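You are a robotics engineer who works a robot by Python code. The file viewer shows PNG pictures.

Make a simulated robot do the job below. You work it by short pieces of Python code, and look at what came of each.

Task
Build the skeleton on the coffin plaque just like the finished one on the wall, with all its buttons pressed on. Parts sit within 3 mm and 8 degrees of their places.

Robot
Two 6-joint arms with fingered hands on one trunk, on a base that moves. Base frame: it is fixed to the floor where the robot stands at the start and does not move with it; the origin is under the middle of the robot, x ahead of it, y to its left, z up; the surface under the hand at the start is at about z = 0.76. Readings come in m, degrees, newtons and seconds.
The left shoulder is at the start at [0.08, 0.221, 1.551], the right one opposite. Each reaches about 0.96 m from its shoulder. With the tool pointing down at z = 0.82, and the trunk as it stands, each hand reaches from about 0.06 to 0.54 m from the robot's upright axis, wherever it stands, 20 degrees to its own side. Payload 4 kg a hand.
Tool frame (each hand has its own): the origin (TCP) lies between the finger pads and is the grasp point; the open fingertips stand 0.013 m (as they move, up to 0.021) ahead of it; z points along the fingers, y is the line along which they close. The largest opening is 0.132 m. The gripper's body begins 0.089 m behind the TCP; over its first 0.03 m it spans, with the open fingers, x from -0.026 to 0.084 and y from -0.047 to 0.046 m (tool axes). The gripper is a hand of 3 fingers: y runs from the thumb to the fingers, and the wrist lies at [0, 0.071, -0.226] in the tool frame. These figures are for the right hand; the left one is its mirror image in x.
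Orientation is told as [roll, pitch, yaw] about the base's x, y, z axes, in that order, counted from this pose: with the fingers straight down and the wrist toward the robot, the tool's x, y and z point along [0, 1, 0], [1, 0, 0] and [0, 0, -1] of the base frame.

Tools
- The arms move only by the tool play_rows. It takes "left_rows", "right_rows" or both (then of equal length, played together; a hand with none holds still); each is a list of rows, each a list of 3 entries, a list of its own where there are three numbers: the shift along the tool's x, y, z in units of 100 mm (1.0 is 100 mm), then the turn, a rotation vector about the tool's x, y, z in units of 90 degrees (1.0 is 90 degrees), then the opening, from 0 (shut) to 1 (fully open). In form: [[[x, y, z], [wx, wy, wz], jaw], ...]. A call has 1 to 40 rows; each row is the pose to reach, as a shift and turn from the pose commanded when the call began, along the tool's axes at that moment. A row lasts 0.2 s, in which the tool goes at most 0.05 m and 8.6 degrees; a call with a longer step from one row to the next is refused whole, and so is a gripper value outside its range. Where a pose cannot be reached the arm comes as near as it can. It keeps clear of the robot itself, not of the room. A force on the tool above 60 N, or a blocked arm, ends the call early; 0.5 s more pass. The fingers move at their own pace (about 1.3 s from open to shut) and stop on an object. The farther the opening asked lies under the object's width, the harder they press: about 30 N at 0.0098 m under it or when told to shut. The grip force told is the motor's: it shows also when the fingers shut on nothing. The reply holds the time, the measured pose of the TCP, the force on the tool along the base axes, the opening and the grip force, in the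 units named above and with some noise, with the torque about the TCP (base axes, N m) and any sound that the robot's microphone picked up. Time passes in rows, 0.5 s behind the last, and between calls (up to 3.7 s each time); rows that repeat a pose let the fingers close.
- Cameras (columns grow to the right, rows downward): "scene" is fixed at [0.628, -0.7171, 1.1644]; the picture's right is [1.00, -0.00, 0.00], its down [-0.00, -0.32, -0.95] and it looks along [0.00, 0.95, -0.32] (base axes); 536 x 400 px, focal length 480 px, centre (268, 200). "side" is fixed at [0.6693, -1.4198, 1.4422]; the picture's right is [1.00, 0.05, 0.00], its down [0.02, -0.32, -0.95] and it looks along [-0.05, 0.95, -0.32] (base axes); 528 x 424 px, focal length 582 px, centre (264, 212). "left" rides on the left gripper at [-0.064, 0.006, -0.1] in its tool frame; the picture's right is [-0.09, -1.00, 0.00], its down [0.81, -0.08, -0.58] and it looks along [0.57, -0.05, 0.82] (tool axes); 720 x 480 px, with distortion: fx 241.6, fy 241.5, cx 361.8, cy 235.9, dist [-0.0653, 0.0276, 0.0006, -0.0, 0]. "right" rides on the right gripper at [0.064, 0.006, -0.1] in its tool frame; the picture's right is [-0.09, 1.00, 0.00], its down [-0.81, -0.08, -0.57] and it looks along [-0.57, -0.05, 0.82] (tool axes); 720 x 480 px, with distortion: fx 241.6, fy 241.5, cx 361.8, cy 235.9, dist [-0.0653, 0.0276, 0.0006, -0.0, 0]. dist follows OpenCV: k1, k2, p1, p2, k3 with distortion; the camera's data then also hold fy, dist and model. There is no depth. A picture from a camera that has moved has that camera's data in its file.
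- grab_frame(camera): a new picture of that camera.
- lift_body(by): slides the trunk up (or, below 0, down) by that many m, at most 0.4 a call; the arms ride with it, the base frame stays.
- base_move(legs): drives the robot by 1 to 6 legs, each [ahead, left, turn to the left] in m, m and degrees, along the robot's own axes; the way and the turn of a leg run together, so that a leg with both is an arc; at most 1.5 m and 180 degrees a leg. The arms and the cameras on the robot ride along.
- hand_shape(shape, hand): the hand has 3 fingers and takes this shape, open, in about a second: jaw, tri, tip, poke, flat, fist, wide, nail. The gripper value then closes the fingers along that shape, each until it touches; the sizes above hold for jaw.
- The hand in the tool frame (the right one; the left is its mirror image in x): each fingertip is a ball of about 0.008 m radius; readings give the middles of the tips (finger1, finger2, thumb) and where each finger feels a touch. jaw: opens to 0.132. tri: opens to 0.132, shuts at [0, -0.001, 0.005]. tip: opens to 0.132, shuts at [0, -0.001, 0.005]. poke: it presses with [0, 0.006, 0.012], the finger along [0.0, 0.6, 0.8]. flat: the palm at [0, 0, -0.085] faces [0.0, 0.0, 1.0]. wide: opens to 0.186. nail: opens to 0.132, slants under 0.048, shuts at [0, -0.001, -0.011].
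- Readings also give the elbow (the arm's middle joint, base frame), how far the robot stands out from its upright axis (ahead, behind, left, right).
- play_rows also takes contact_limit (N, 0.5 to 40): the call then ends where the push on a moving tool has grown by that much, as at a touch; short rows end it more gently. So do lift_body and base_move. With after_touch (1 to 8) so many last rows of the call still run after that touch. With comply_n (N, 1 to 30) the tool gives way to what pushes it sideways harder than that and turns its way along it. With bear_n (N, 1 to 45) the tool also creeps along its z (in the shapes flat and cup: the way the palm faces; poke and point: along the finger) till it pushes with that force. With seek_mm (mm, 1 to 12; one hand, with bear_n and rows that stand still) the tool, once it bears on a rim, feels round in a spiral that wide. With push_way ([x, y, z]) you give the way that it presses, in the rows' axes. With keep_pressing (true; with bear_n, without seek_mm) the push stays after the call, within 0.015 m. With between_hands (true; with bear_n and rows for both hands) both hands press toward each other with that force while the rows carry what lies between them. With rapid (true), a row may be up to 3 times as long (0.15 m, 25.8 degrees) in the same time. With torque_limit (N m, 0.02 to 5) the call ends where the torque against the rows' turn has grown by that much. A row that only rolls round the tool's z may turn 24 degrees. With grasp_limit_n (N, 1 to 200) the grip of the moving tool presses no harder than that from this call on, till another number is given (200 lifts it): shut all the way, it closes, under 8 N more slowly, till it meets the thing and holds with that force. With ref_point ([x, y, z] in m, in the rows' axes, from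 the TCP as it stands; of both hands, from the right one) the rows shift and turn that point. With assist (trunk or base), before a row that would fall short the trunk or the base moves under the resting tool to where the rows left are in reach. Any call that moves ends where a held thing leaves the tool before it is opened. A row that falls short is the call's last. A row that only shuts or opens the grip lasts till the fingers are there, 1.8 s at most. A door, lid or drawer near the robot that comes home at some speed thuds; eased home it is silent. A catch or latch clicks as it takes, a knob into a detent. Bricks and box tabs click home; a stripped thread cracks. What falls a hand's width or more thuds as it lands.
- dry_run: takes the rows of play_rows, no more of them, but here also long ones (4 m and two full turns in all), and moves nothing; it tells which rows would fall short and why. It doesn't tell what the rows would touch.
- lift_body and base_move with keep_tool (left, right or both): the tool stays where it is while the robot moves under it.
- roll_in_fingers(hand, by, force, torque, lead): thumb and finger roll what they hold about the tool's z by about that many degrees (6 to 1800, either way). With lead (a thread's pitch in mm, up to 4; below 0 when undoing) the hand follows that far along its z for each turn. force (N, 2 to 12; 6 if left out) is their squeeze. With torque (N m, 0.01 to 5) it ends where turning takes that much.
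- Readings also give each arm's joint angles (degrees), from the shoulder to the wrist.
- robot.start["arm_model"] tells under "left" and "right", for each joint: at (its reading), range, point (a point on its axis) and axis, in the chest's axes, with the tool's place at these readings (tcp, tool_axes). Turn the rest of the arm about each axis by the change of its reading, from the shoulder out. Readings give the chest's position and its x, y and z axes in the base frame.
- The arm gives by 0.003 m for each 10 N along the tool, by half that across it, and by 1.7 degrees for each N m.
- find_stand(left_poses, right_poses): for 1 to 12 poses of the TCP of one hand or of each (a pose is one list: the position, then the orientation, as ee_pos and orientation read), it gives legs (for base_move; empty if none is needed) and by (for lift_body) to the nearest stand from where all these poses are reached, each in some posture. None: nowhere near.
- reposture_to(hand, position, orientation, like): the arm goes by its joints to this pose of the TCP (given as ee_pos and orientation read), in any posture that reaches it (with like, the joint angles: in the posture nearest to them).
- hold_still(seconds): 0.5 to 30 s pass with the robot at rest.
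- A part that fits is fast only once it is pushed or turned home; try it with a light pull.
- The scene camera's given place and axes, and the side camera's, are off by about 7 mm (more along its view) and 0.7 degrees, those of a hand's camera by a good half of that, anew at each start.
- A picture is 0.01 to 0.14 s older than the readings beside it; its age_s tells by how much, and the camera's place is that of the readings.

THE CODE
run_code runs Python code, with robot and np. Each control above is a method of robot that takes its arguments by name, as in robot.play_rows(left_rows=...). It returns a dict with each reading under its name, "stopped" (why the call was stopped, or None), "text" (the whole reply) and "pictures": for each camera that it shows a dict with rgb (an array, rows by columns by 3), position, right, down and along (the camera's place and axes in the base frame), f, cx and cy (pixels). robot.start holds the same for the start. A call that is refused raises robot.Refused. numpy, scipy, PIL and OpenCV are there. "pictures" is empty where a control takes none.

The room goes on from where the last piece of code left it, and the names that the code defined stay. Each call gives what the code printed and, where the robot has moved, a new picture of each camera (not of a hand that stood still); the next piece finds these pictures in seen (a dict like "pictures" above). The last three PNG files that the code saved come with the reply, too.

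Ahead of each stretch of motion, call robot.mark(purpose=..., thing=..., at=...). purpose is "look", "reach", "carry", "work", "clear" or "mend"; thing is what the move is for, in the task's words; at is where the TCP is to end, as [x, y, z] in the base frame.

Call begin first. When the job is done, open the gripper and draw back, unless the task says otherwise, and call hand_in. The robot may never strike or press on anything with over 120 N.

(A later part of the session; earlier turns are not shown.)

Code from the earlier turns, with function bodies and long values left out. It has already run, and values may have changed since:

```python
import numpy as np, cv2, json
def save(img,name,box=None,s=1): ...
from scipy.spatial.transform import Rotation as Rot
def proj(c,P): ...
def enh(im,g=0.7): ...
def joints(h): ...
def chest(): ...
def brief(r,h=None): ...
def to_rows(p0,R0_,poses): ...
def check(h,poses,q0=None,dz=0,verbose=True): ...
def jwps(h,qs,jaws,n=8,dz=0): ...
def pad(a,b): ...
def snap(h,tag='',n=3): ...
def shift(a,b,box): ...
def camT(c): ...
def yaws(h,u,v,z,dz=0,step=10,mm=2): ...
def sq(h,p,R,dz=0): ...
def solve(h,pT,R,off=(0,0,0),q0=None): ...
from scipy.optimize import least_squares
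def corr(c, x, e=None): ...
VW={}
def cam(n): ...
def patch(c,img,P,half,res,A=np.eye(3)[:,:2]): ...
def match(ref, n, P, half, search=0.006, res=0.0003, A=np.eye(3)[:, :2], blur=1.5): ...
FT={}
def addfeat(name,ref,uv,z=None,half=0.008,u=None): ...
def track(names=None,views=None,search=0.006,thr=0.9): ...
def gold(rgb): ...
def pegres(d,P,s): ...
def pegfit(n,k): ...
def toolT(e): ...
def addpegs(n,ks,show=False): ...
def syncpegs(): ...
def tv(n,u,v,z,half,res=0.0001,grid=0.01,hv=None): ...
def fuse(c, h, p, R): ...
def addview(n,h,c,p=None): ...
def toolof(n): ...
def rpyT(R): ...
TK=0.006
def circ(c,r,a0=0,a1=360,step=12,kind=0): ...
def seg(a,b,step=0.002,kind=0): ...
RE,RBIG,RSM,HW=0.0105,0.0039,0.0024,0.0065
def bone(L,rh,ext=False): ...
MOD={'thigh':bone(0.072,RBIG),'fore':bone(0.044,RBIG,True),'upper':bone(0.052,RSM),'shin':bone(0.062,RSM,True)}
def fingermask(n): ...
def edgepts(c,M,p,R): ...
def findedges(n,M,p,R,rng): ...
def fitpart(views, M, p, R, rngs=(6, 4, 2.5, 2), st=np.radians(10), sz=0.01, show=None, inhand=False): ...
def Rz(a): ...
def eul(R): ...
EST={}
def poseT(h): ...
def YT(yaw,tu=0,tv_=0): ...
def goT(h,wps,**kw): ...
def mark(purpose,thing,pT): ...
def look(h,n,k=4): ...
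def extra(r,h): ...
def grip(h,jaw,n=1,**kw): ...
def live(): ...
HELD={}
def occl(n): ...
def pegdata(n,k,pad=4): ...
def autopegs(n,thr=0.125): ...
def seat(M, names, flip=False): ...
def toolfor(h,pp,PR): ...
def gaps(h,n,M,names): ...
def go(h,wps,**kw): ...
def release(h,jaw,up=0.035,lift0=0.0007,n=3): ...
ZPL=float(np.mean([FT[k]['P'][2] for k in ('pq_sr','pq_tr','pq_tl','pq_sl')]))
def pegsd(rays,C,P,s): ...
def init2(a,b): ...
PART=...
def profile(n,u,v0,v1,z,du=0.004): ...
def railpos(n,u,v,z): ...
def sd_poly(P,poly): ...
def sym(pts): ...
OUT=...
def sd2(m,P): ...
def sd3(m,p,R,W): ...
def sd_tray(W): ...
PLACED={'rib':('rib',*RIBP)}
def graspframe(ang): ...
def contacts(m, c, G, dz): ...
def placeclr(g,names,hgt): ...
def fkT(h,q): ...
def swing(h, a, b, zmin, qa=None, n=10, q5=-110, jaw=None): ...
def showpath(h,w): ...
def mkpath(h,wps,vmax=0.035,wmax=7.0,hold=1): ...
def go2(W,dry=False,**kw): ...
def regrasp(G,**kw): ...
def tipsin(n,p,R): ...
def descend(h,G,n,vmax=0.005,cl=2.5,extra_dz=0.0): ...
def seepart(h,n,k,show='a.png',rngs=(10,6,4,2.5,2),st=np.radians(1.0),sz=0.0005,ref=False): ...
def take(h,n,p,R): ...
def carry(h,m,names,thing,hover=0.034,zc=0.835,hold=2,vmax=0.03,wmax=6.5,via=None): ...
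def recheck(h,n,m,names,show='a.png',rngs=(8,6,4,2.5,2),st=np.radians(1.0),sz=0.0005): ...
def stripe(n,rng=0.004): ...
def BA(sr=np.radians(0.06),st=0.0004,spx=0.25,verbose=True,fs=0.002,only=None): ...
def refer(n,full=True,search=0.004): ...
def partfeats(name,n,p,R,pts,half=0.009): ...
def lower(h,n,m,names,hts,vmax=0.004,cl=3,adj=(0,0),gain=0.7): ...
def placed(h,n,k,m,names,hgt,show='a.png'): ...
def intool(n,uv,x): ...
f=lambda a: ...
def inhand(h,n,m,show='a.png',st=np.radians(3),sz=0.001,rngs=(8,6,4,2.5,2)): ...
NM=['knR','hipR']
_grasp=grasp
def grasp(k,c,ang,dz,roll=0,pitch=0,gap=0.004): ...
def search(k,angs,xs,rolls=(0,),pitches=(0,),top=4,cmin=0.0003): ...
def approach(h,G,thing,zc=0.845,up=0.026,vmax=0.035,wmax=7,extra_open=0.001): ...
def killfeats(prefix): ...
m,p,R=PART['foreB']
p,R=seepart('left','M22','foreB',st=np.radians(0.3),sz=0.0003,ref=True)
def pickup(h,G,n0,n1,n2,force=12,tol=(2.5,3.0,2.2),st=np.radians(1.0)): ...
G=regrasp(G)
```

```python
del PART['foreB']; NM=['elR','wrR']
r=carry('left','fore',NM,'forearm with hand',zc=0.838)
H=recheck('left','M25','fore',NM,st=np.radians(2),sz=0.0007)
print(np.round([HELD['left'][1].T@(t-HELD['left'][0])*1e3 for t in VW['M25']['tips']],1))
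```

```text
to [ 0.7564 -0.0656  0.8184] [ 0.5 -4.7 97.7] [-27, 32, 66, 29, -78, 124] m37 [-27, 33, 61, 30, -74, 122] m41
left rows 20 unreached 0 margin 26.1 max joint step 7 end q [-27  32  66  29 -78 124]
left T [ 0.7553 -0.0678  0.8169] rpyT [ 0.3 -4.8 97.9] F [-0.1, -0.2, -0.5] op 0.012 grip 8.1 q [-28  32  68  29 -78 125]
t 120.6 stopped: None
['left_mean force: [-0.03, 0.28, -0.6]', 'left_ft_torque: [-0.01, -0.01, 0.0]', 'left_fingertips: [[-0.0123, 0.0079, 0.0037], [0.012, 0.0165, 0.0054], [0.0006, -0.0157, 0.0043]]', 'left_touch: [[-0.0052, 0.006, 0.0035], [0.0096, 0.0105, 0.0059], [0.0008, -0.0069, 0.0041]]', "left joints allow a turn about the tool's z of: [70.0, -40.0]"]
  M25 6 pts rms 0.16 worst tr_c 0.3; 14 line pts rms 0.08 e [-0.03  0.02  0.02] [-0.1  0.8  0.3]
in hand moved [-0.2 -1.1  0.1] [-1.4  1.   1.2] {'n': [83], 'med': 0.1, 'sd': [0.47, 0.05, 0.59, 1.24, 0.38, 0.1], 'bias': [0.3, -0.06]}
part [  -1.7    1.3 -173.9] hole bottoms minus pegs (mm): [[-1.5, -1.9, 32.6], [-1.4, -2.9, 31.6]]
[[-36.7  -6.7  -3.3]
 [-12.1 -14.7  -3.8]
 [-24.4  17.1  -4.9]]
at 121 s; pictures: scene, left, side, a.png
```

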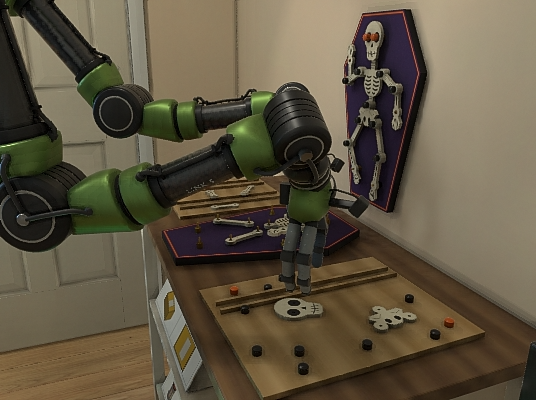

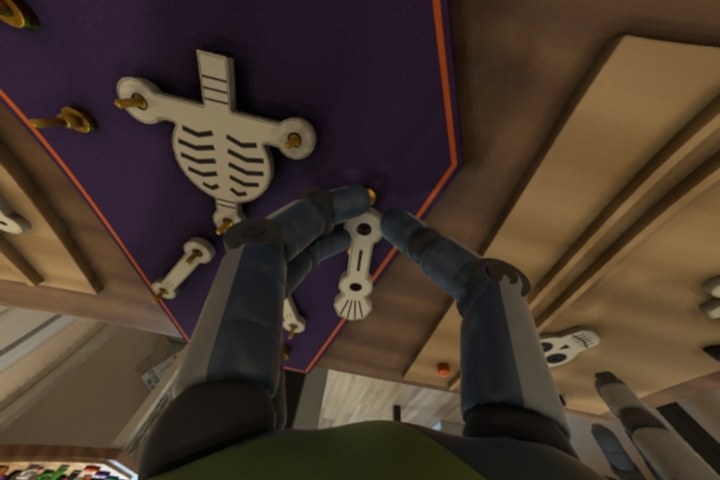

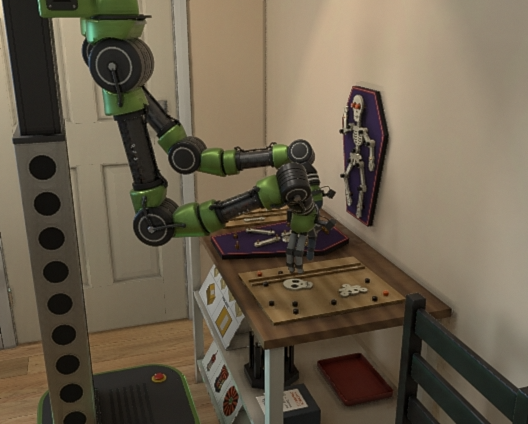

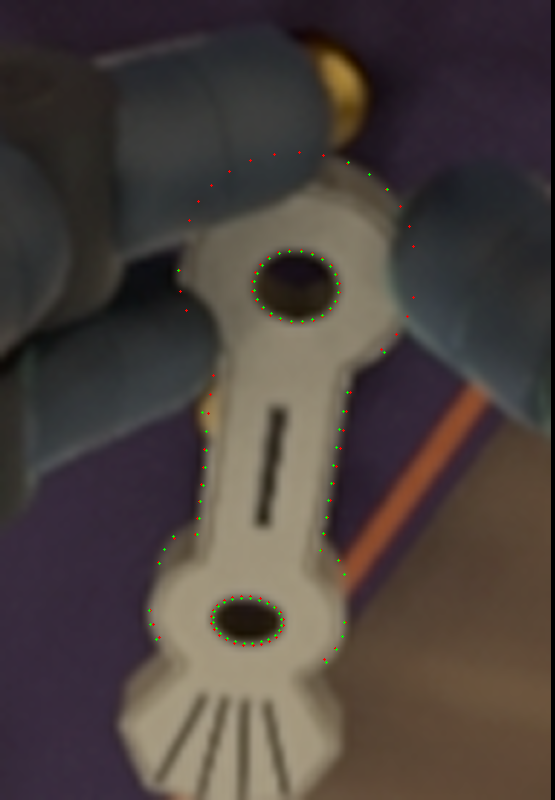

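```python
r=lower('left','M25','fore',NM,[0.028,0.016],cl=2.5,gain=0.85)
H=recheck('left','M26','fore',NM)
```

```text
left rows 8 unreached 0 margin 37.0 max joint step 2 end q [-26  33  62  32 -76 121]
left T [ 0.7572 -0.0648  0.8017] rpyT [ 1.6 -3.3 96.4] F [1.2, 0.3, -0.2] op 0.0115 grip 8.2 q [-27  32  64  32 -77 122]
t 122.6 stopped: None
['left_ft_torque: [-0.03, 0.01, 0.03]', 'left_fingertips: [[-0.0117, 0.0077, 0.0051], [0.012, 0.0165, 0.0054], [-0.0001, -0.0138, 0.0019]]', 'left_touch: [[-0.0057, 0.0065, 0.0037], [0.0088, 0.011, 0.0057], [0.0012, -0.0079, 0.0042]]', "left joints allow a turn about the tool's z of: [60.0, -40.0]"]
  M26 8 pts rms 0.13 worst tr_a 0.3; 12 line pts rms 0.07 e [ 0.01 -0.01  0.01] [-0.3 -0.3  0.5]
in hand moved [ 0.2  0.  -0.1] [ 0.1 -1.5  0. ] {'n': [82], 'med': 0.1, 'sd': [0.38, 0.05, 0.47, 0.82, 0.34, 0.1], 'bias': [0.23, -0.06]}
part [   0.    -1.5 -175.1] hole bottoms minus pegs (mm): [[-0.3, 0.4, 15.7], [-0.3, 0.3, 16.8]]
at 123 s; pictures: scene, left, side, a.png
```

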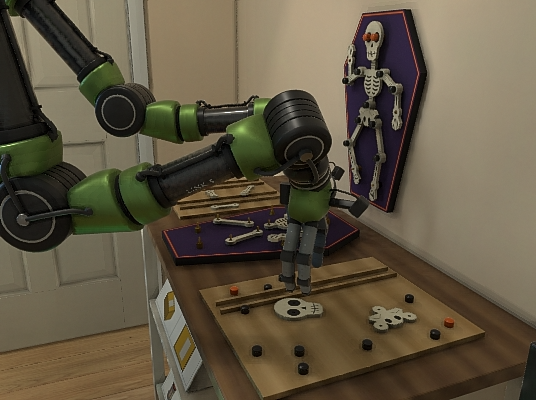

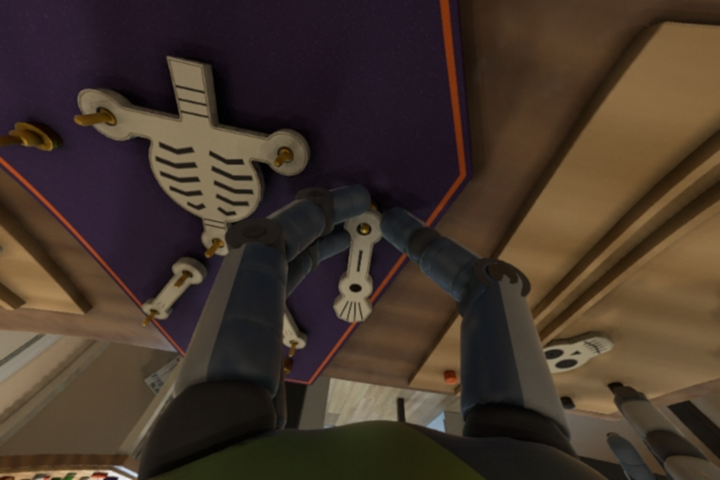

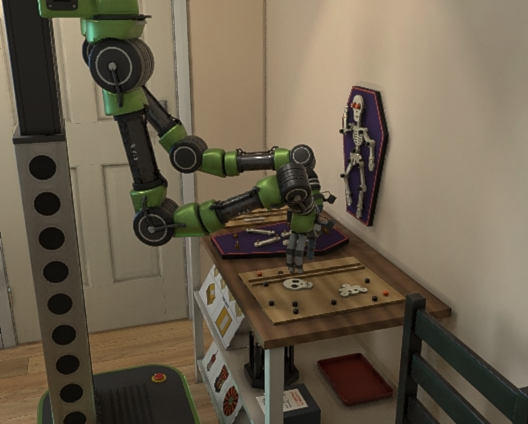

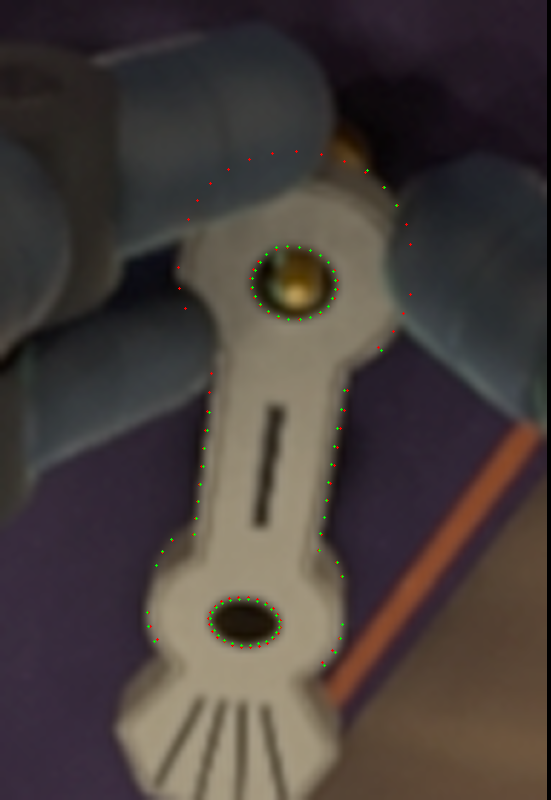

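```python
r=lower('left','M26','fore',NM,[0.013,0.0075],vmax=0.002,cl=2.5,gain=0.8)
H=recheck('left','M27','fore',NM)
```

```text
left rows 8 unreached 0 margin 38.8 max joint step 1 end q [-27  32  62  31 -75 120]
left T [ 0.7574 -0.0662  0.7927] rpyT [ 0.2 -3.1 96.3] F [0.8, 1.0, 2.2] op 0.012 grip 8.1 q [-27  31  64  31 -75 120]
t 124.4 stopped: None
['left_ft_torque: [0.02, -0.04, 0.0]', 'left_fingertips: [[-0.0117, 0.0077, 0.0051], [0.012, 0.0165, 0.0054], [-0.0001, -0.0138, 0.0019]]', 'left_touch: [[-0.0056, 0.0056, 0.0045], [0.0097, 0.0107, 0.0057], [0.001, -0.0089, 0.0052]]', "left joints allow a turn about the tool's z of: [60.0, -40.0]"]
  M27 8 pts rms 0.08 worst tr_c 0.1; 16 line pts rms 0.06 e [ 0.   -0.03  0.02] [-0.6  0.1  0.4]
in hand moved [0.4 0.4 0.2] [ 0.4 -0.5 -0. ] {'n': [78], 'med': 0.08, 'sd': [0.42, 0.05, 0.53, 0.95, 0.37, 0.11], 'bias': [-0.13, -0.03]}
part [   0.4   -0.7 -175.4] hole bottoms minus pegs (mm): [[0.1, 0.2, 7.2], [0.1, 0.3, 7.7]]
at 124 s; pictures: scene, left, side, a.png
```

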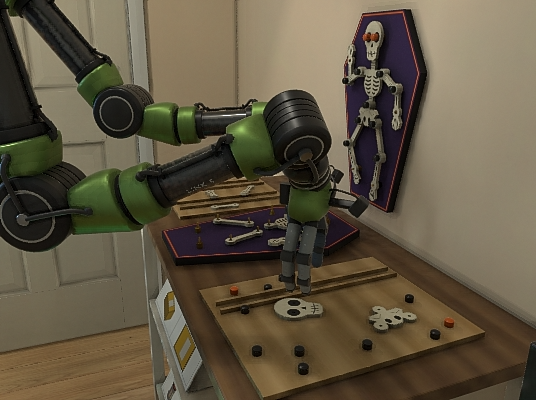

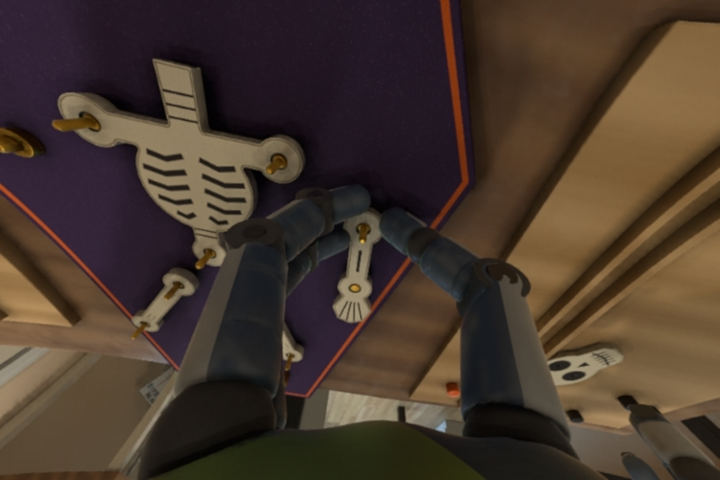

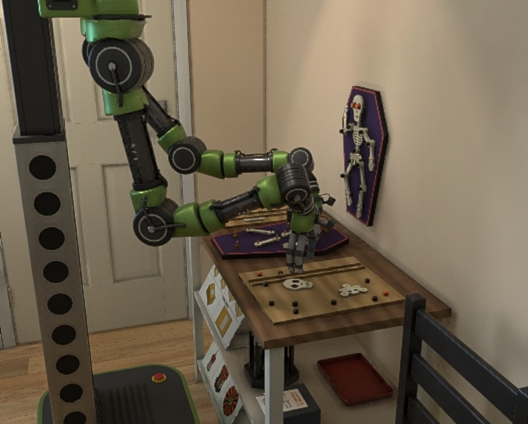

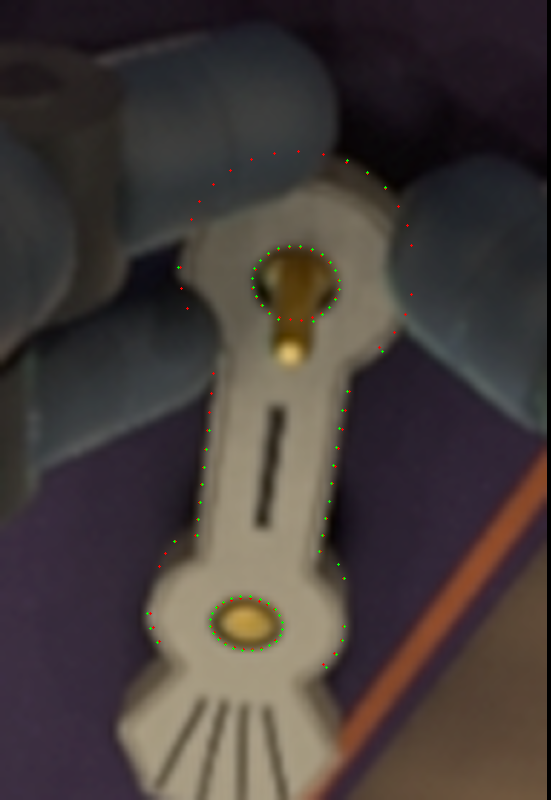

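```python
def flat(k,hgt): m,p,R=PLACED[k]; PLACED[k]=(m,np.r_[p[:2],ZPL+hgt+TK],Rz(eul(R)[2]))
mark('clear','forearm with hand',EST['left'][0]+[0,0,0.04])
r=release('left',0.19,0.04,lift0=0.001)
placed('left','M28','foreR','fore',NM,0.005); flat('foreR',0.005)
for k,vs in (('foreA',['M22','L4','L5','M1']),('upB',['M22','L4','L5']),('shinA',['M2','M9','M10','L4','L5']),('shinB',['M9','M10','L4','L5']),('upA',['M9','M10','M5','M8','L4'])):
    m,p,R=PART[k]; p1,R1_,info=fitpart(vs,MOD[m],p,R,rngs=(5,3,2,2),st=np.radians(20)); PART[k]=(m,p1,R1_)
    print(k,np.round(p1,4),eul(R1_),info,np.round((p1+MOD[m]['holes']@R1_.T)[:,2],4))
search('foreA',(60,70,80,90,100),(-26,-24,-23,-22,0,3,6,9,20,22,24),rolls=(-5,0,5),pitches=(-5,0,5),top=8)
```

```text
left T [ 0.7552 -0.0646  0.8306] rpyT [ 0.2 -3.1 96.3] F [-1.0, 0.3, 0.3] op 0.0258 grip 0.0 q [-27  31  70  31 -81 124]
t 126.3 stopped: None
['left_ft_torque: [0.01, 0.03, -0.07]', 'left_fingertips: [[-0.0117, 0.021, 0.0055], [0.0122, 0.0211, 0.0053], [0.0, -0.022, 0.0044]]', "left joints allow a turn about the tool's z of: [80.0, -40.0]"]
  M28 9 pts rms 0.12 worst tr_c 0.2; 16 line pts rms 0.04 e [ 0.05 -0.04  0.03] [ 0.1 -0.3 -0.3]
foreR [   1.7   -1.1 -175.2] {'n': [95], 'med': 0.14, 'sd': [0.8, 0.11, 1.41, 1.7, 0.95, 0.13], 'bias': [-0.15, 0.03]} 
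 holes minus pegs [[-1.4, 0.3, 3.7], [-1.4, 0.2, 4.5]]
foreA [0.6679 0.3105 0.7812] [-2.   6.6 86.1] {'n': [99, 101, 101, 95], 'med': 0.13, 'sd': [0.03, 0.05, 0.06, 0.8, 0.14, 0.07], 'bias': [0.29, -0.1]} [0.7838 0.7787]
upB [0.59   0.3733 0.7821] [ 4.4 -9.7 93.2] {'n': [100, 118, 100], 'med': 0.15, 'sd': [0.04, 0.04, 0.15, 0.74, 0.32, 0.06], 'bias': [0.57, -0.32]} [0.7777 0.7865]
shinA [0.7789 0.3334 0.7789] [   1.1   -5.2 -121.7] {'n': [107, 115, 115, 109, 105], 'med': 0.13, 'sd': [0.03, 0.03, 0.03, 0.43, 0.05, 0.05], 'bias': [0.47, -0.12]} [0.7761 0.7817]
shinB [0.6677 0.4298 0.7829] [  -3.2    0.  -138.4] {'n': [104, 108, 119, 119], 'med': 0.12, 'sd': [0.04, 0.04, 0.04, 0.42, 0.07, 0.08], 'bias': [0.48, -0.3]} [0.7829 0.7829]
upA [0.6748 0.2215 0.775 ] [ 2.3 -0.  -3.4] {'n': [96, 96, 40, 56, 91], 'med': 0.15, 'sd': [0.03, 0.03, 0.04, 0.42, 0.08, 0.07], 'bias': [0.48, -0.19]} [0.775 0.775]
foreA ang 80 x -24 dz 1.5 roll 0 pitch 0 hz [1.5 1.5 1.5] clr [2.3 0.7 0.6] y [ 11.4  16.4 -16.4] rpy [  6.   3. 166.]
foreA ang 100 x 6 dz 3.0 roll 0 pitch 0 hz [3. 3. 3.] clr [1.8 0.6 1.2] y [ 14.7  13.1 -14.7] rpy [   7.    1. -174.]
foreA ang 90 x 3 dz 1.5 roll 0 pitch -5 hz [0.5 2.5 1.5] clr [0.6 0.4 0.6] y [ 12.1  14.7 -14.7] rpy [  2.   2. 176.]
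foreA ang 90 x 3 dz 3.0 roll 0 pitch 0 hz [3. 3. 3.] clr [1.8 0.6 1.9] y [ 12.1  14.7 -14.7] rpy [  7.   2. 176.]
foreA ang 100 x 6 dz 2.0 roll 0 pitch -5 hz [1. 3. 2.] clr [0.8 0.9 0.4] y [ 14.7  13.1 -14.7] rpy [   2.    1. -174.]
foreA ang 80 x -23 dz 2.5 roll 0 pitch 0 hz [2.5 2.5 2.5] clr [2.  2.  0.7] y [ 12.5  16.5 -16.5] rpy [  6.   3. 166.]
foreA ang 100 x 9 dz 2.5 roll 0 pitch -5 hz [1.5 3.5 2.5] clr [1.8 1.  0.6] y [ 14.9  14.3 -14.9] rpy [   2.    1. -174.]
foreA ang 80 x -22 dz 3.0 roll 0 pitch 0 hz [3. 3. 3.] clr [1.5 3.1 0.5] y [ 13.4  16.6 -16.6] rpy [  6.   3. 166.]
at 126 s; pictures: scene, left, side, a.png
```

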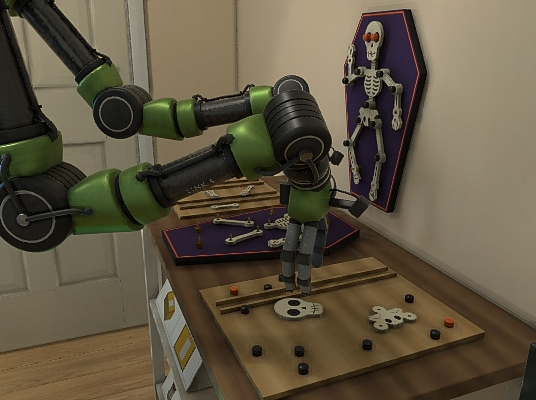

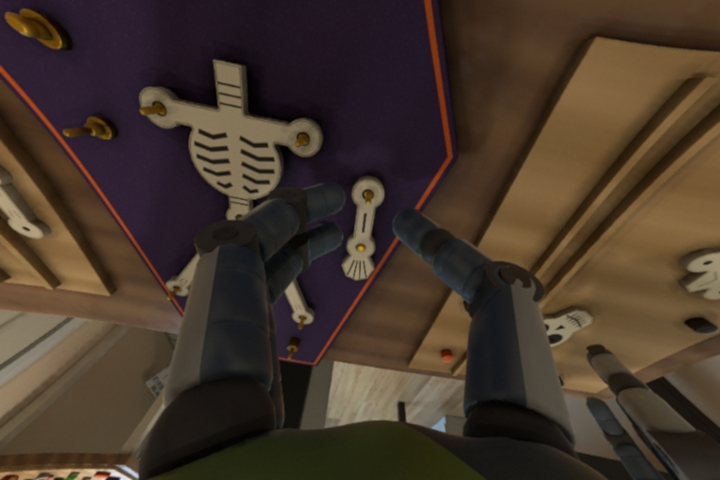

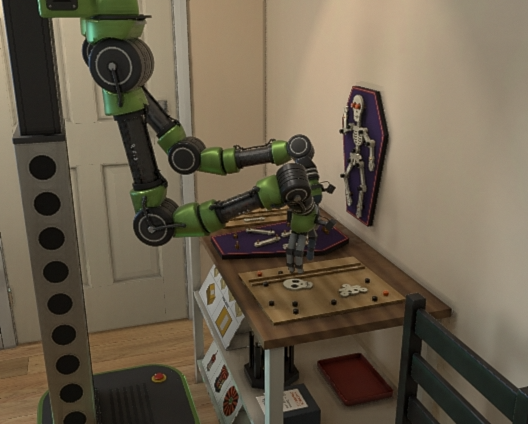

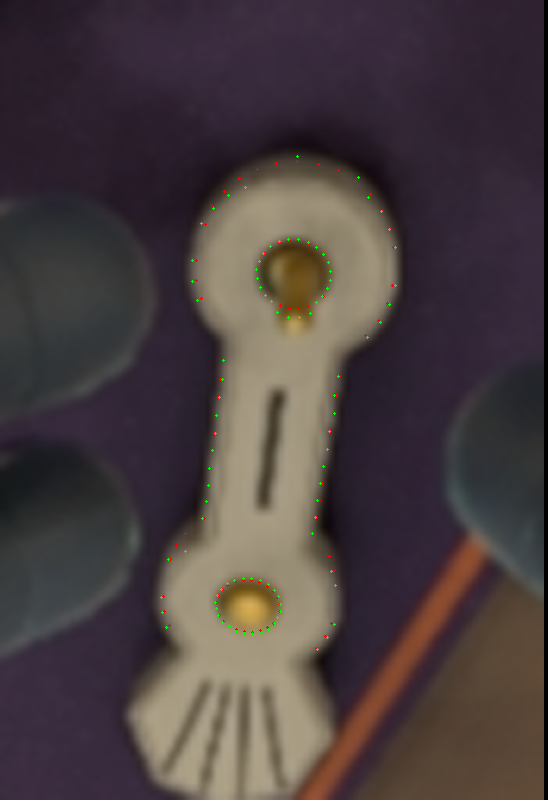

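```python
def seated(k,m,names,hgt): xy,PR=seat(MOD[m],names); PLACED[k]=(m,np.r_[xy,ZPL+hgt+TK],PR)
seated('foreR','fore',['elR','wrR'],0.005)
G=grasp('foreA',(-0.0238,0),80,0.0015); print(G['clr'],G['open'],placeclr(G,['elL','wrL'],0.007)[0],rpyT(placeclr(G,['elL','wrL'],0.007)[1]))
killfeats('fA_')
r=approach('left',G,'second forearm with hand',zc=0.84)
p,R=seepart('left','M29','foreA',st=np.radians(0.3),sz=0.0003,ref=True)
```

```text
[0.00211969 0.00083854 0.0004275 ] 0.024799999999996637 [0.0037 0.0037 0.0037] [ 0.          0.         84.61940348]
left rows 15 unreached 0 margin 15.4 max joint step 7 end q [ 13  -1 110  24 -72 155]
left T [0.6698 0.2901 0.8146] rpyT [  6.2   2.9 166.3] F [-0.2, -0.3, -0.3] op 0.0258 grip 0.1 q [ 13  -2 111  24 -73 156]
t 129.8 stopped: None
['left_mean force: [0.4, 0.2, -0.18]', 'left_ft_torque: [0.0, 0.05, 0.02]', 'left_fingertips: [[-0.0117, 0.021, 0.0055], [0.0122, 0.0211, 0.0053], [0.0, -0.022, 0.0044]]', "left joints allow a turn about the tool's z of: [80.0, -10.0]"]
  M29 2 pts rms 0.36 worst uB_1 0.4; 3 line pts rms 0.04 e [ 0.02 -0.04 -0.03] [-0.7  0.  -0.6]
foreA moved [ 0.  -0.   0.1] [-0.  -0.1 -0. ] {'n': [100], 'med': 0.12, 'sd': [0.03, 0.1, 0.25, 0.3, 0.32, 0.09], 'bias': [0.08, -0.04]} 
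 tips in part [[-7.7, 15.3, 24.9], [-31.2, 19.6, 25.1], [-26.7, -25.0, 25.9]]
at 130 s; pictures: scene, left, side, a.png
```

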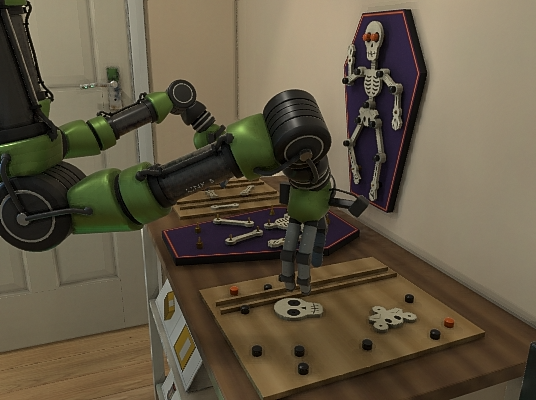

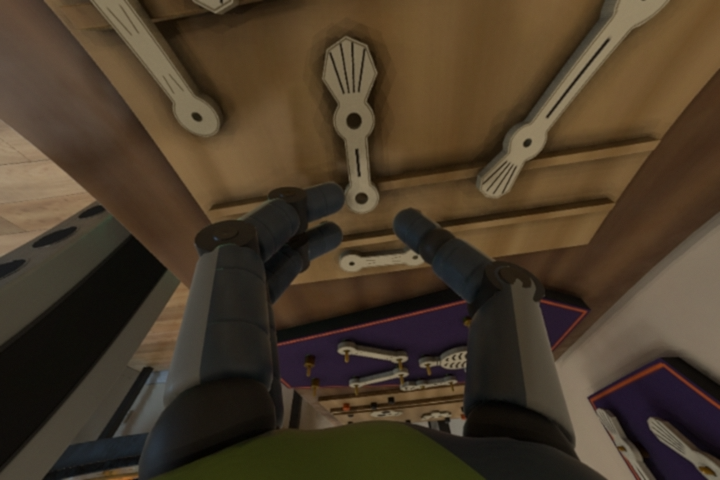

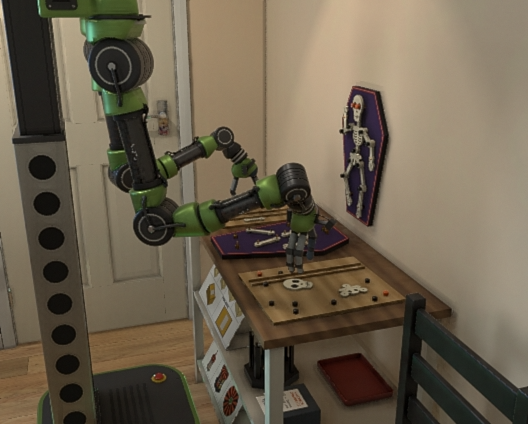

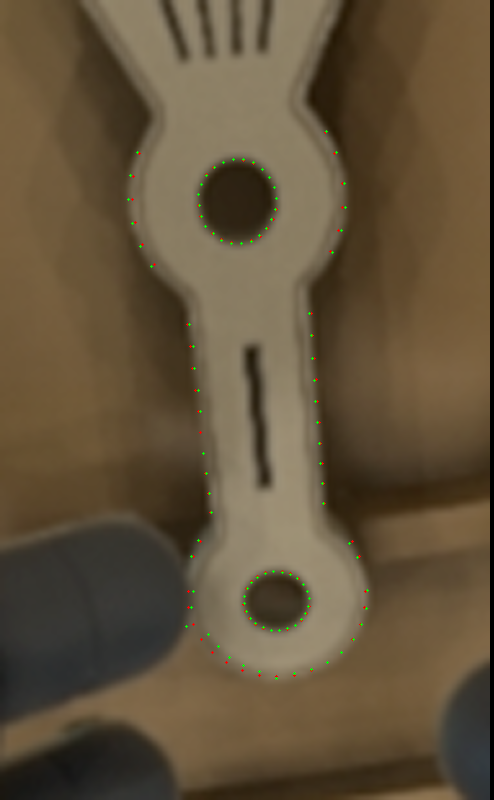

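```python
def descend(h,G,n,vmax=0.005,cl=2.5,extra_dz=0.0,gain=0.6):
    EST[h]=toolof(n); z=G['R'][:,2]; t=G['tcp']+extra_dz*z; e=t-EST[h][0]; e-=z*(e@z); t=t-(1-gain)*e
    r=goT(h,[(t-0.011*z,G['R'],None),(t,G['R'],None)],vmax=vmax,wmax=2,contact_limit=cl,hold=1); extra(r,h); return r
PART['foreA']=('fore',p,R); G=regrasp(G)
ok=pickup('left',G,'M29','M30','M31')
```

```text
left rows 9 unreached 0 margin 16.6 max joint step 1 end q [ 13  -2 107  24 -68 154]
left T [0.6677 0.2875 0.7886] rpyT [  6.2   2.9 166.3] F [-0.2, 0.3, -0.5] op 0.0258 grip 0.2 q [ 12  -3 108  24 -69 154]
t 131.9 stopped: None
['left_ft_torque: [0.0, -0.03, 0.03]', 'left_fingertips: [[-0.0117, 0.021, 0.0055], [0.0122, 0.0211, 0.0053], [0.0, -0.022, 0.0044]]', "left joints allow a turn about the tool's z of: [80.0, -10.0]"]
foreA moved [0.4 1.2 1.1] [ 0.  -2.   0.1] {'n': [101], 'med': 0.13, 'sd': [0.03, 0.21, 0.52, 0.48, 0.65, 0.09], 'bias': [0.03, -0.41]} 
 tips in part [[-9.7, 17.9, -1.7], [-33.2, 22.2, -0.6], [-28.6, -22.4, 0.0]]
tips off plan (tool axes) [ 1.  -0.8 -1. ] heights over mid [1.3 2.4 3. ]
NOT closing
at 132 s; pictures: scene, left, side, a.png
```

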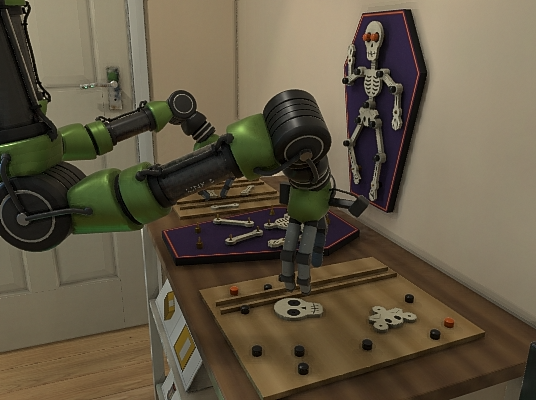

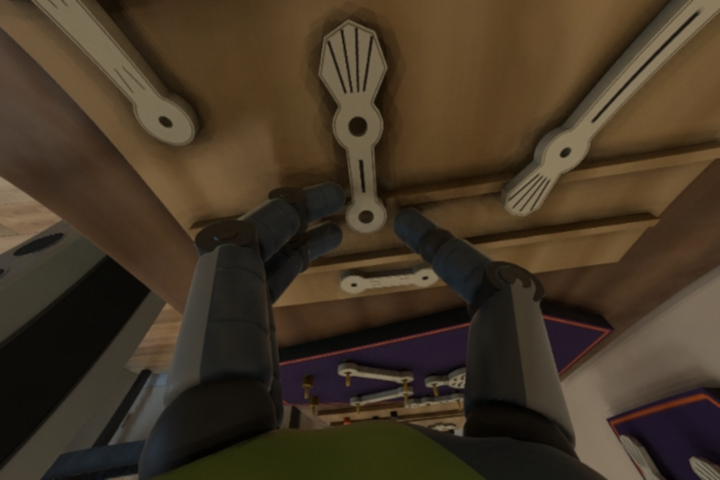

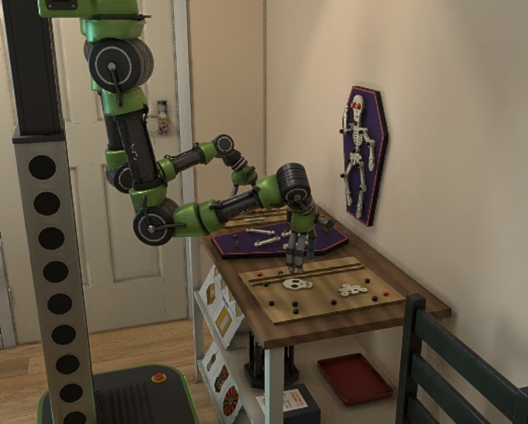

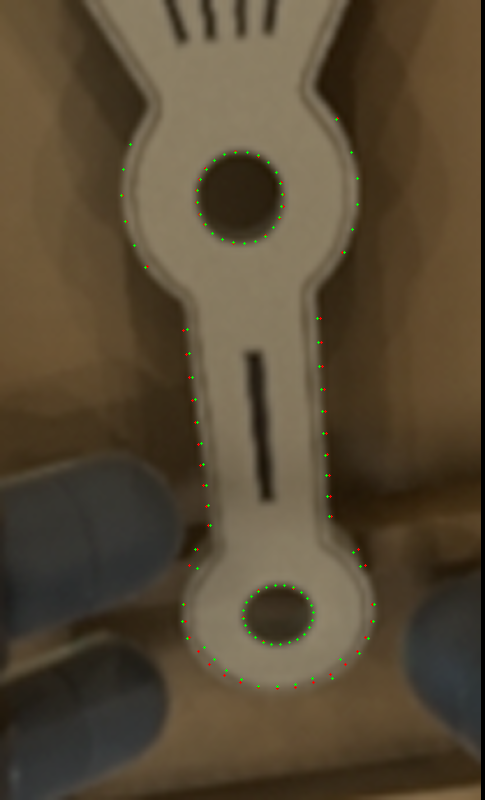

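```python
def sink(h,d,lat=(0,0),cl=2.0):
    p0,R0_=EST[h]; r=goT(h,[(p0+R0_@[lat[0],lat[1],d],R0_,None)],vmax=0.0015,contact_limit=cl,hold=1); extra(r,h); return r
def close(h,k,n,force=12,rows=5):
    r=grip(h,0.0,rows,grasp_limit_n=force); p,R=seepart(h,n,k,st=np.radians(3),sz=0.001); take(h,n,p,R); PART[k]=(PART[k][0],p,R); return r
r=sink('left',0.0022)
r=close('left','foreA','M31')
```

```text
left rows 4 unreached 0 margin 17.8 max joint step 1 end q [ 13  -2 107  24 -68 154]
left T [0.6675 0.2855 0.7864] rpyT [  6.2   2.9 166.3] F [0.9, 1.2, 0.7] op 0.0258 grip 0.1 q [ 12  -3 108  24 -68 154]
t 132.9 stopped: None
['left_ft_torque: [-0.04, 0.01, 0.01]', 'left_fingertips: [[-0.0117, 0.021, 0.0055], [0.0122, 0.0211, 0.0053], [0.0, -0.022, 0.0044]]', "left joints allow a turn about the tool's z of: [80.0, -10.0]"]
left T [0.6675 0.2859 0.7861] rpyT [  6.2   2.9 166.3] F [1.3, 0.1, 0.3] op 0.0116 grip 8.9 q [ 12  -3 108  24 -68 154]
t 134.5 stopped: None
['left_mean force: [0.25, -0.04, 0.16]', 'left_ft_torque: [0.01, 0.0, 0.0]', 'left_fingertips: [[-0.0123, 0.017, 0.0053], [0.0121, 0.0093, 0.0042], [-0.0001, -0.0135, 0.004]]', 'left_touch: [[-0.0086, 0.0118, 0.0052], [0.0069, 0.0061, 0.0036], [-0.0012, -0.0073, 0.0037]]', "left joints allow a turn about the tool's z of: [80.0, -10.0]"]
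foreA moved [0.2 0.8 0.1] [-0.2 -0.2 -3.1] {'n': [94], 'med': 0.12, 'sd': [0.03, 0.16, 0.43, 1.37, 0.56, 0.09], 'bias': [0.09, -0.48]} 
 tips in part [[-12.6, 13.0, -4.1], [-37.7, 8.3, -2.0], [-28.3, -15.8, -2.3]]
at 135 s; pictures: scene, left, side, a.png
```

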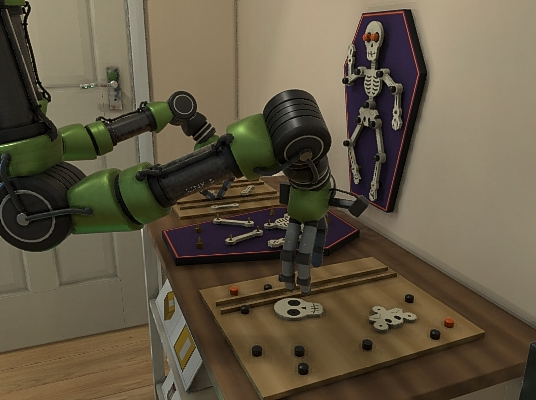

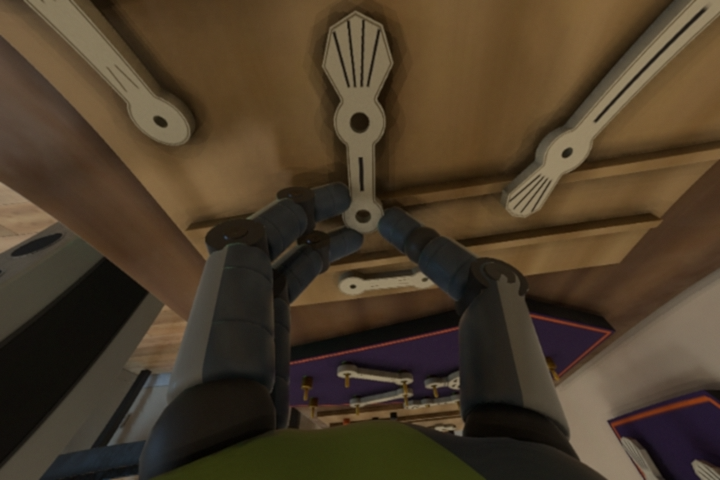

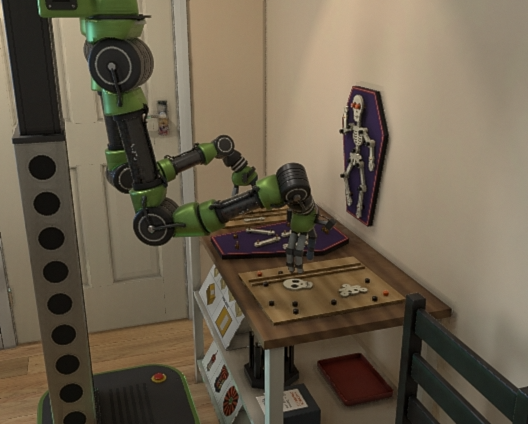

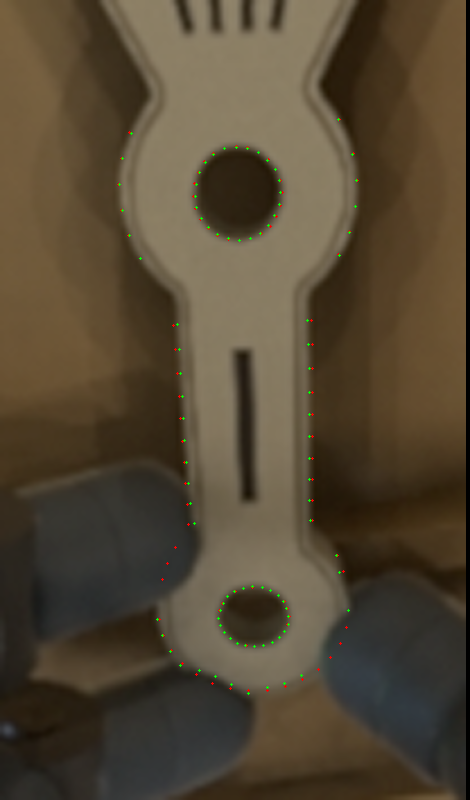

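```python
def edgeres(n,m,p,R):
    M=MOD[m]; d=findedges(n,M,p,R,2.0); W=p+d['Pl']@R.T; res=-((proj(d['c'],W)-d['u'])*d['nn']).sum(1)
    dist=np.linalg.norm(W-d['c']['position'],axis=1); shaft=(np.abs(np.abs(d['Pl'][:,1])-HW)<1e-6)&(d['kind']==0); low=d['Pl'][:,2]<-0.003
    o=[]
    for nm,k in (('hole',d['kind']==1),('endT',(d['kind']==0)&~shaft&~low),('endB',(d['kind']==0)&~shaft&low),('shT',shaft&~low),('shB',shaft&low)):
        if k.sum()>3: o.append('%s %.2fpx'%(nm,np.median(res[k])))
    print(n,m,'d %.2f'%dist.mean(),o)
for n,m,p,R in [('M8',)+PLACED['thighL'],('M19',)+PLACED['thighL'],('M28',)+PLACED['foreR'],('M9',)+PART['upA'],('M10',)+PART['upA'],('M9','thigh',np.array([0.7707,0.2171,0.775]),Rz(-2.5)),('M22',)+PART['upB'],('M29',)+PART['upB'],('M2',)+PART['shinA'],('M29',)+PART['shinA'],('M9',)+PART['shinA']]:
    p1,R1_,info=fitpart(n,MOD[m],p,R,rngs=(3,2,2),st=np.radians(0.05),sz=0.00002); edgeres(n,m,p1,R1_)
save(tv('M29',0.668,0.315,0.781,0.025,0.00008,0.01,0.055),'a.png')
```

```text
M8 thigh d 0.16 ['hole -0.08px', 'endT 0.52px', 'endB 0.22px', 'shT -0.11px', 'shB -0.09px']
M19 thigh d 0.18 ['hole 0.03px', 'endT 0.50px', 'endB 0.58px', 'shT 0.18px', 'shB -0.20px']
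M28 fore d 0.17 ['hole -0.17px', 'endT 0.46px', 'endB -0.07px', 'shT -0.23px']
M9 upper d 0.21 ['hole 0.54px', 'endT -0.22px', 'shT -0.45px', 'shB -1.13px']
M10 upper d 0.21 ['hole 0.48px', 'endT -0.20px', 'shT -0.60px', 'shB -0.73px']
M9 thigh d 0.15 ['hole 0.14px', 'endT 0.02px', 'endB -0.80px', 'shT -0.38px', 'shB -0.54px']
M22 upper d 0.14 ['hole 0.50px', 'endT -0.08px', 'endB -0.85px', 'shT -0.62px', 'shB -1.68px']
M29 upper d 0.16 ['hole 0.57px', 'endT -0.23px', 'endB 0.12px', 'shT -0.28px', 'shB -0.39px']
M2 shin d 0.19 ['hole 0.49px', 'endT 0.70px', 'endB 0.17px', 'shT -0.30px', 'shB -0.31px']
M29 shin d 0.17 ['hole 0.37px', 'endT 1.17px', 'endB 0.66px', 'shT 0.15px', 'shB 0.20px']
M9 shin d 0.18 ['hole 0.56px', 'endT 0.54px', 'endB 0.33px', 'shT -0.07px', 'shB -0.01px']
at 135 s; pictures: a.png
```

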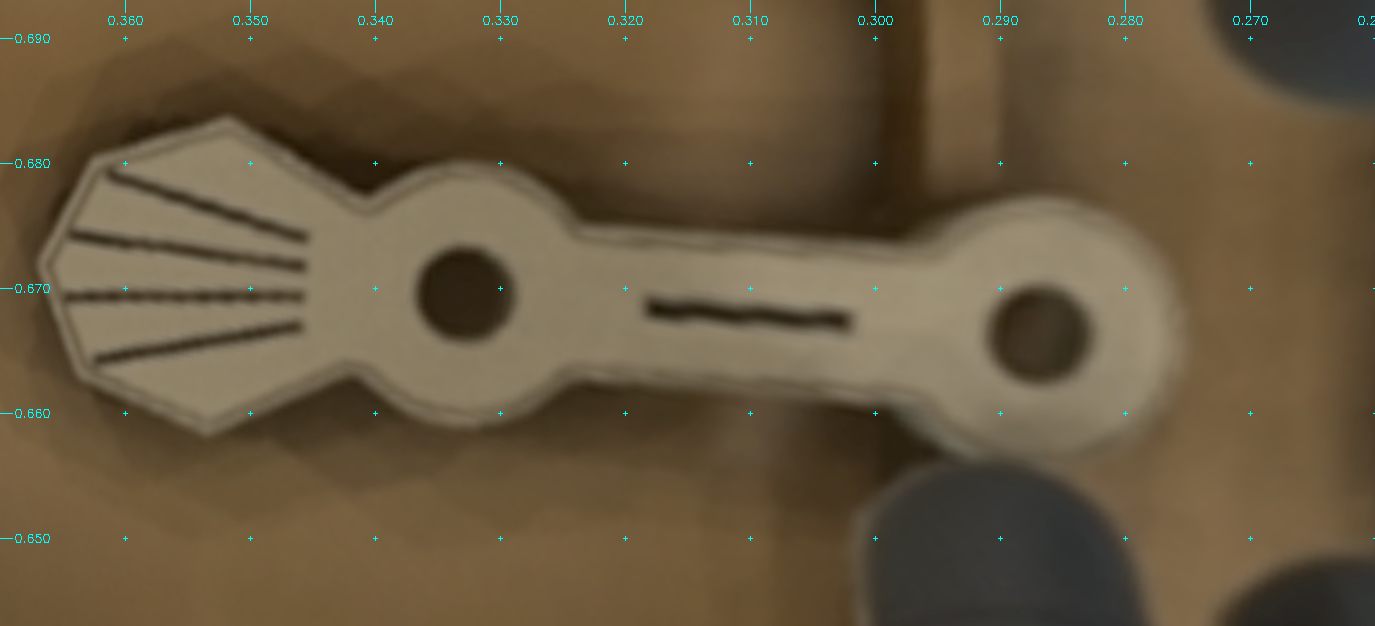

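```python
HW=0.00605
MOD.update(thigh=bone(0.072,RBIG),fore=bone(0.044,RBIG,True),upper=bone(0.052,0.00235),shin=bone(0.062,0.00235,True))
for m,L in (('thigh',36),('upper',26),('fore',22),('shin',31)): OUT[m][0][0]=sym([(-L,6.05),(L,6.05)])
def fitpart(views,M,p,R,rngs=(6,4,2.5,2),st=np.radians(10),sz=0.01,show=None,inhand=False):
    if isinstance(views,str): views=[views]
    p0,R0_=np.array(p,float),R.copy(); x=np.zeros(8)
    def ps(x,n=None):
        q,Q=p0+x[:3]*1e-3,R0_@Rot.from_rotvec(x[3:6]*0.01).as_matrix()
        if inhand and n: tp,tR=TP[n]; return tp+tR@q,tR@Q
        return q,Q
    TP={n:toolof(n) for n in views}
    for rng in rngs:
        D=[findedges(n,M,*ps(x,n),rng) for n in views]
        def rf(x):
            o=[]
            for d in D:
                q,Q=ps(x,d['n']); a=(((proj(d['c'],q+d['Pl']@Q.T)-d['u'])*d['nn']).sum(1)+np.where(d['kind']==1,x[6],x[7]))*d['w']/0.3
                fs=1.0 if rng<3 else 4.0; o.append(a*np.sqrt(np.log1p((a/fs)**2)/((a/fs)**2+1e-12))*0.6)
            return np.concatenate(o+[x[3:5]*0.01/st,[x[2]*1e-3/sz,(x[6]-0.1)/0.4,(x[7]-0.2)/0.25]])
        f=least_squares(rf,x); x=f.x
    q,Q=ps(x); sd=np.sqrt(np.diag(np.linalg.pinv(f.jac.T@f.jac)))
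    info=dict(n=[len(d['u']) for d in D],med=round(float(np.median(np.abs(f.fun))*0.5),2),sd=np.round(sd[:6]*[1,1,1,.57,.57,.57],1).tolist(),bias=np.round(x[6:],2).tolist())
    if show:
        ims=[]
        for d in D:
            qq,QQ=ps(x,d['n']); Pl,_,_=edgepts(d['c'],M,qq,QQ); u=proj(d['c'],qq+Pl@QQ.T); x0,y0=np.maximum(0,u.min(0)-25).astype(int); x1,y1=(u.max(0)+25).astype(int)
            im=enh(d['c']['rgb'][y0:y1,x0:x1],0.8); s=min(8,700/max(im.shape[:2])); im=cv2.resize(im,None,fx=s,fy=s,interpolation=cv2.INTER_CUBIC)
            for a in u: cv2.circle(im,tuple(np.round((a-[x0,y0]+0.5)*s-0.5).astype(int)),1,(255,0,0),-1)
            for a in d['u']: cv2.circle(im,tuple(np.round((a-[x0,y0]+0.5)*s-0.5).astype(int)),1,(0,255,0),-1)
            ims.append(im)
        H=max(i.shape[0] for i in ims); save(np.hstack([np.pad(i,((0,H-i.shape[0]),(0,4),(0,0))) for i in ims[:2]]),show)
    return q,Q,info
ph,Rh,info=fitpart('M31',MOD['fore'],*HELD['left'],inhand=True,st=np.radians(3),sz=0.0015); print(np.round((ph-HELD['left'][0])*1e3,1),eul(HELD['left'][1].T@Rh),info,np.round((ph+Rh@[-0.022,0,-0.003])*1e3,1)); HELD['left']=(ph,Rh)
del PART['foreA']; NM=['elL','wrL']
r=carry('left','fore',NM,'second forearm with hand',zc=0.838)
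H=recheck('left','M32','fore',NM,st=np.radians(2),sz=0.0007)
```

```text
[ 0.2 -0.   0.8] [ 0.1  1.  -0. ] {'n': [95], 'med': 0.1, 'sd': [0.2, 0.0, 0.6, 1.6, 0.8, 0.1], 'bias': [0.05, 0.3]} [-4.2  2.9  4.9]
to [0.7539 0.1098 0.8199] [ 1.3 -0.  87.6] [-8, 24, 79, 40, -98, 103] m17 [-8, 24, 75, 40, -94, 100] m21
left rows 19 unreached 0 margin 13.7 max joint step 5 end q [ -8  24  79  40 -98 103]
left T [0.7541 0.1088 0.8197] rpyT [ 1.   0.1 88. ] F [0.7, 0.4, 0.0] op 0.0115 grip 11.8 q [ -8  23  81  40 -98 104]
t 138.7 stopped: None
['left_mean force: [0.09, -0.04, 0.01]', 'left_ft_torque: [-0.02, 0.03, -0.03]', 'left_fingertips: [[-0.0123, 0.017, 0.0053], [0.0121, 0.0093, 0.0042], [0.0003, -0.0132, 0.0018]]', 'left_touch: [[-0.0091, 0.0122, 0.0051], [0.0054, 0.0058, 0.0041], [-0.0005, -0.0069, 0.0045]]', "left joints allow a turn about the tool's z of: [30.0, -70.0]"]
  M32 5 pts rms 1.24 worst anL 2.8; 9 line pts rms 0.03 e [ 0.01 -0.    0.01] [-0.  -0.1 -0.3]
in hand moved [-0.2 -0.   0.3] [-0.6  1.5 -0.6] {'n': [84], 'med': 0.1, 'sd': [0.1, 0.0, 0.5, 1.6, 0.7, 0.1], 'bias': [0.05, 0.38]}
part [-0.7  1.4  4.4] hole bottoms minus pegs (mm): [[0.2, -0.6, 34.4], [0.2, -0.8, 33.4]]
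at 139 s; pictures: scene, left, side, a.png
```

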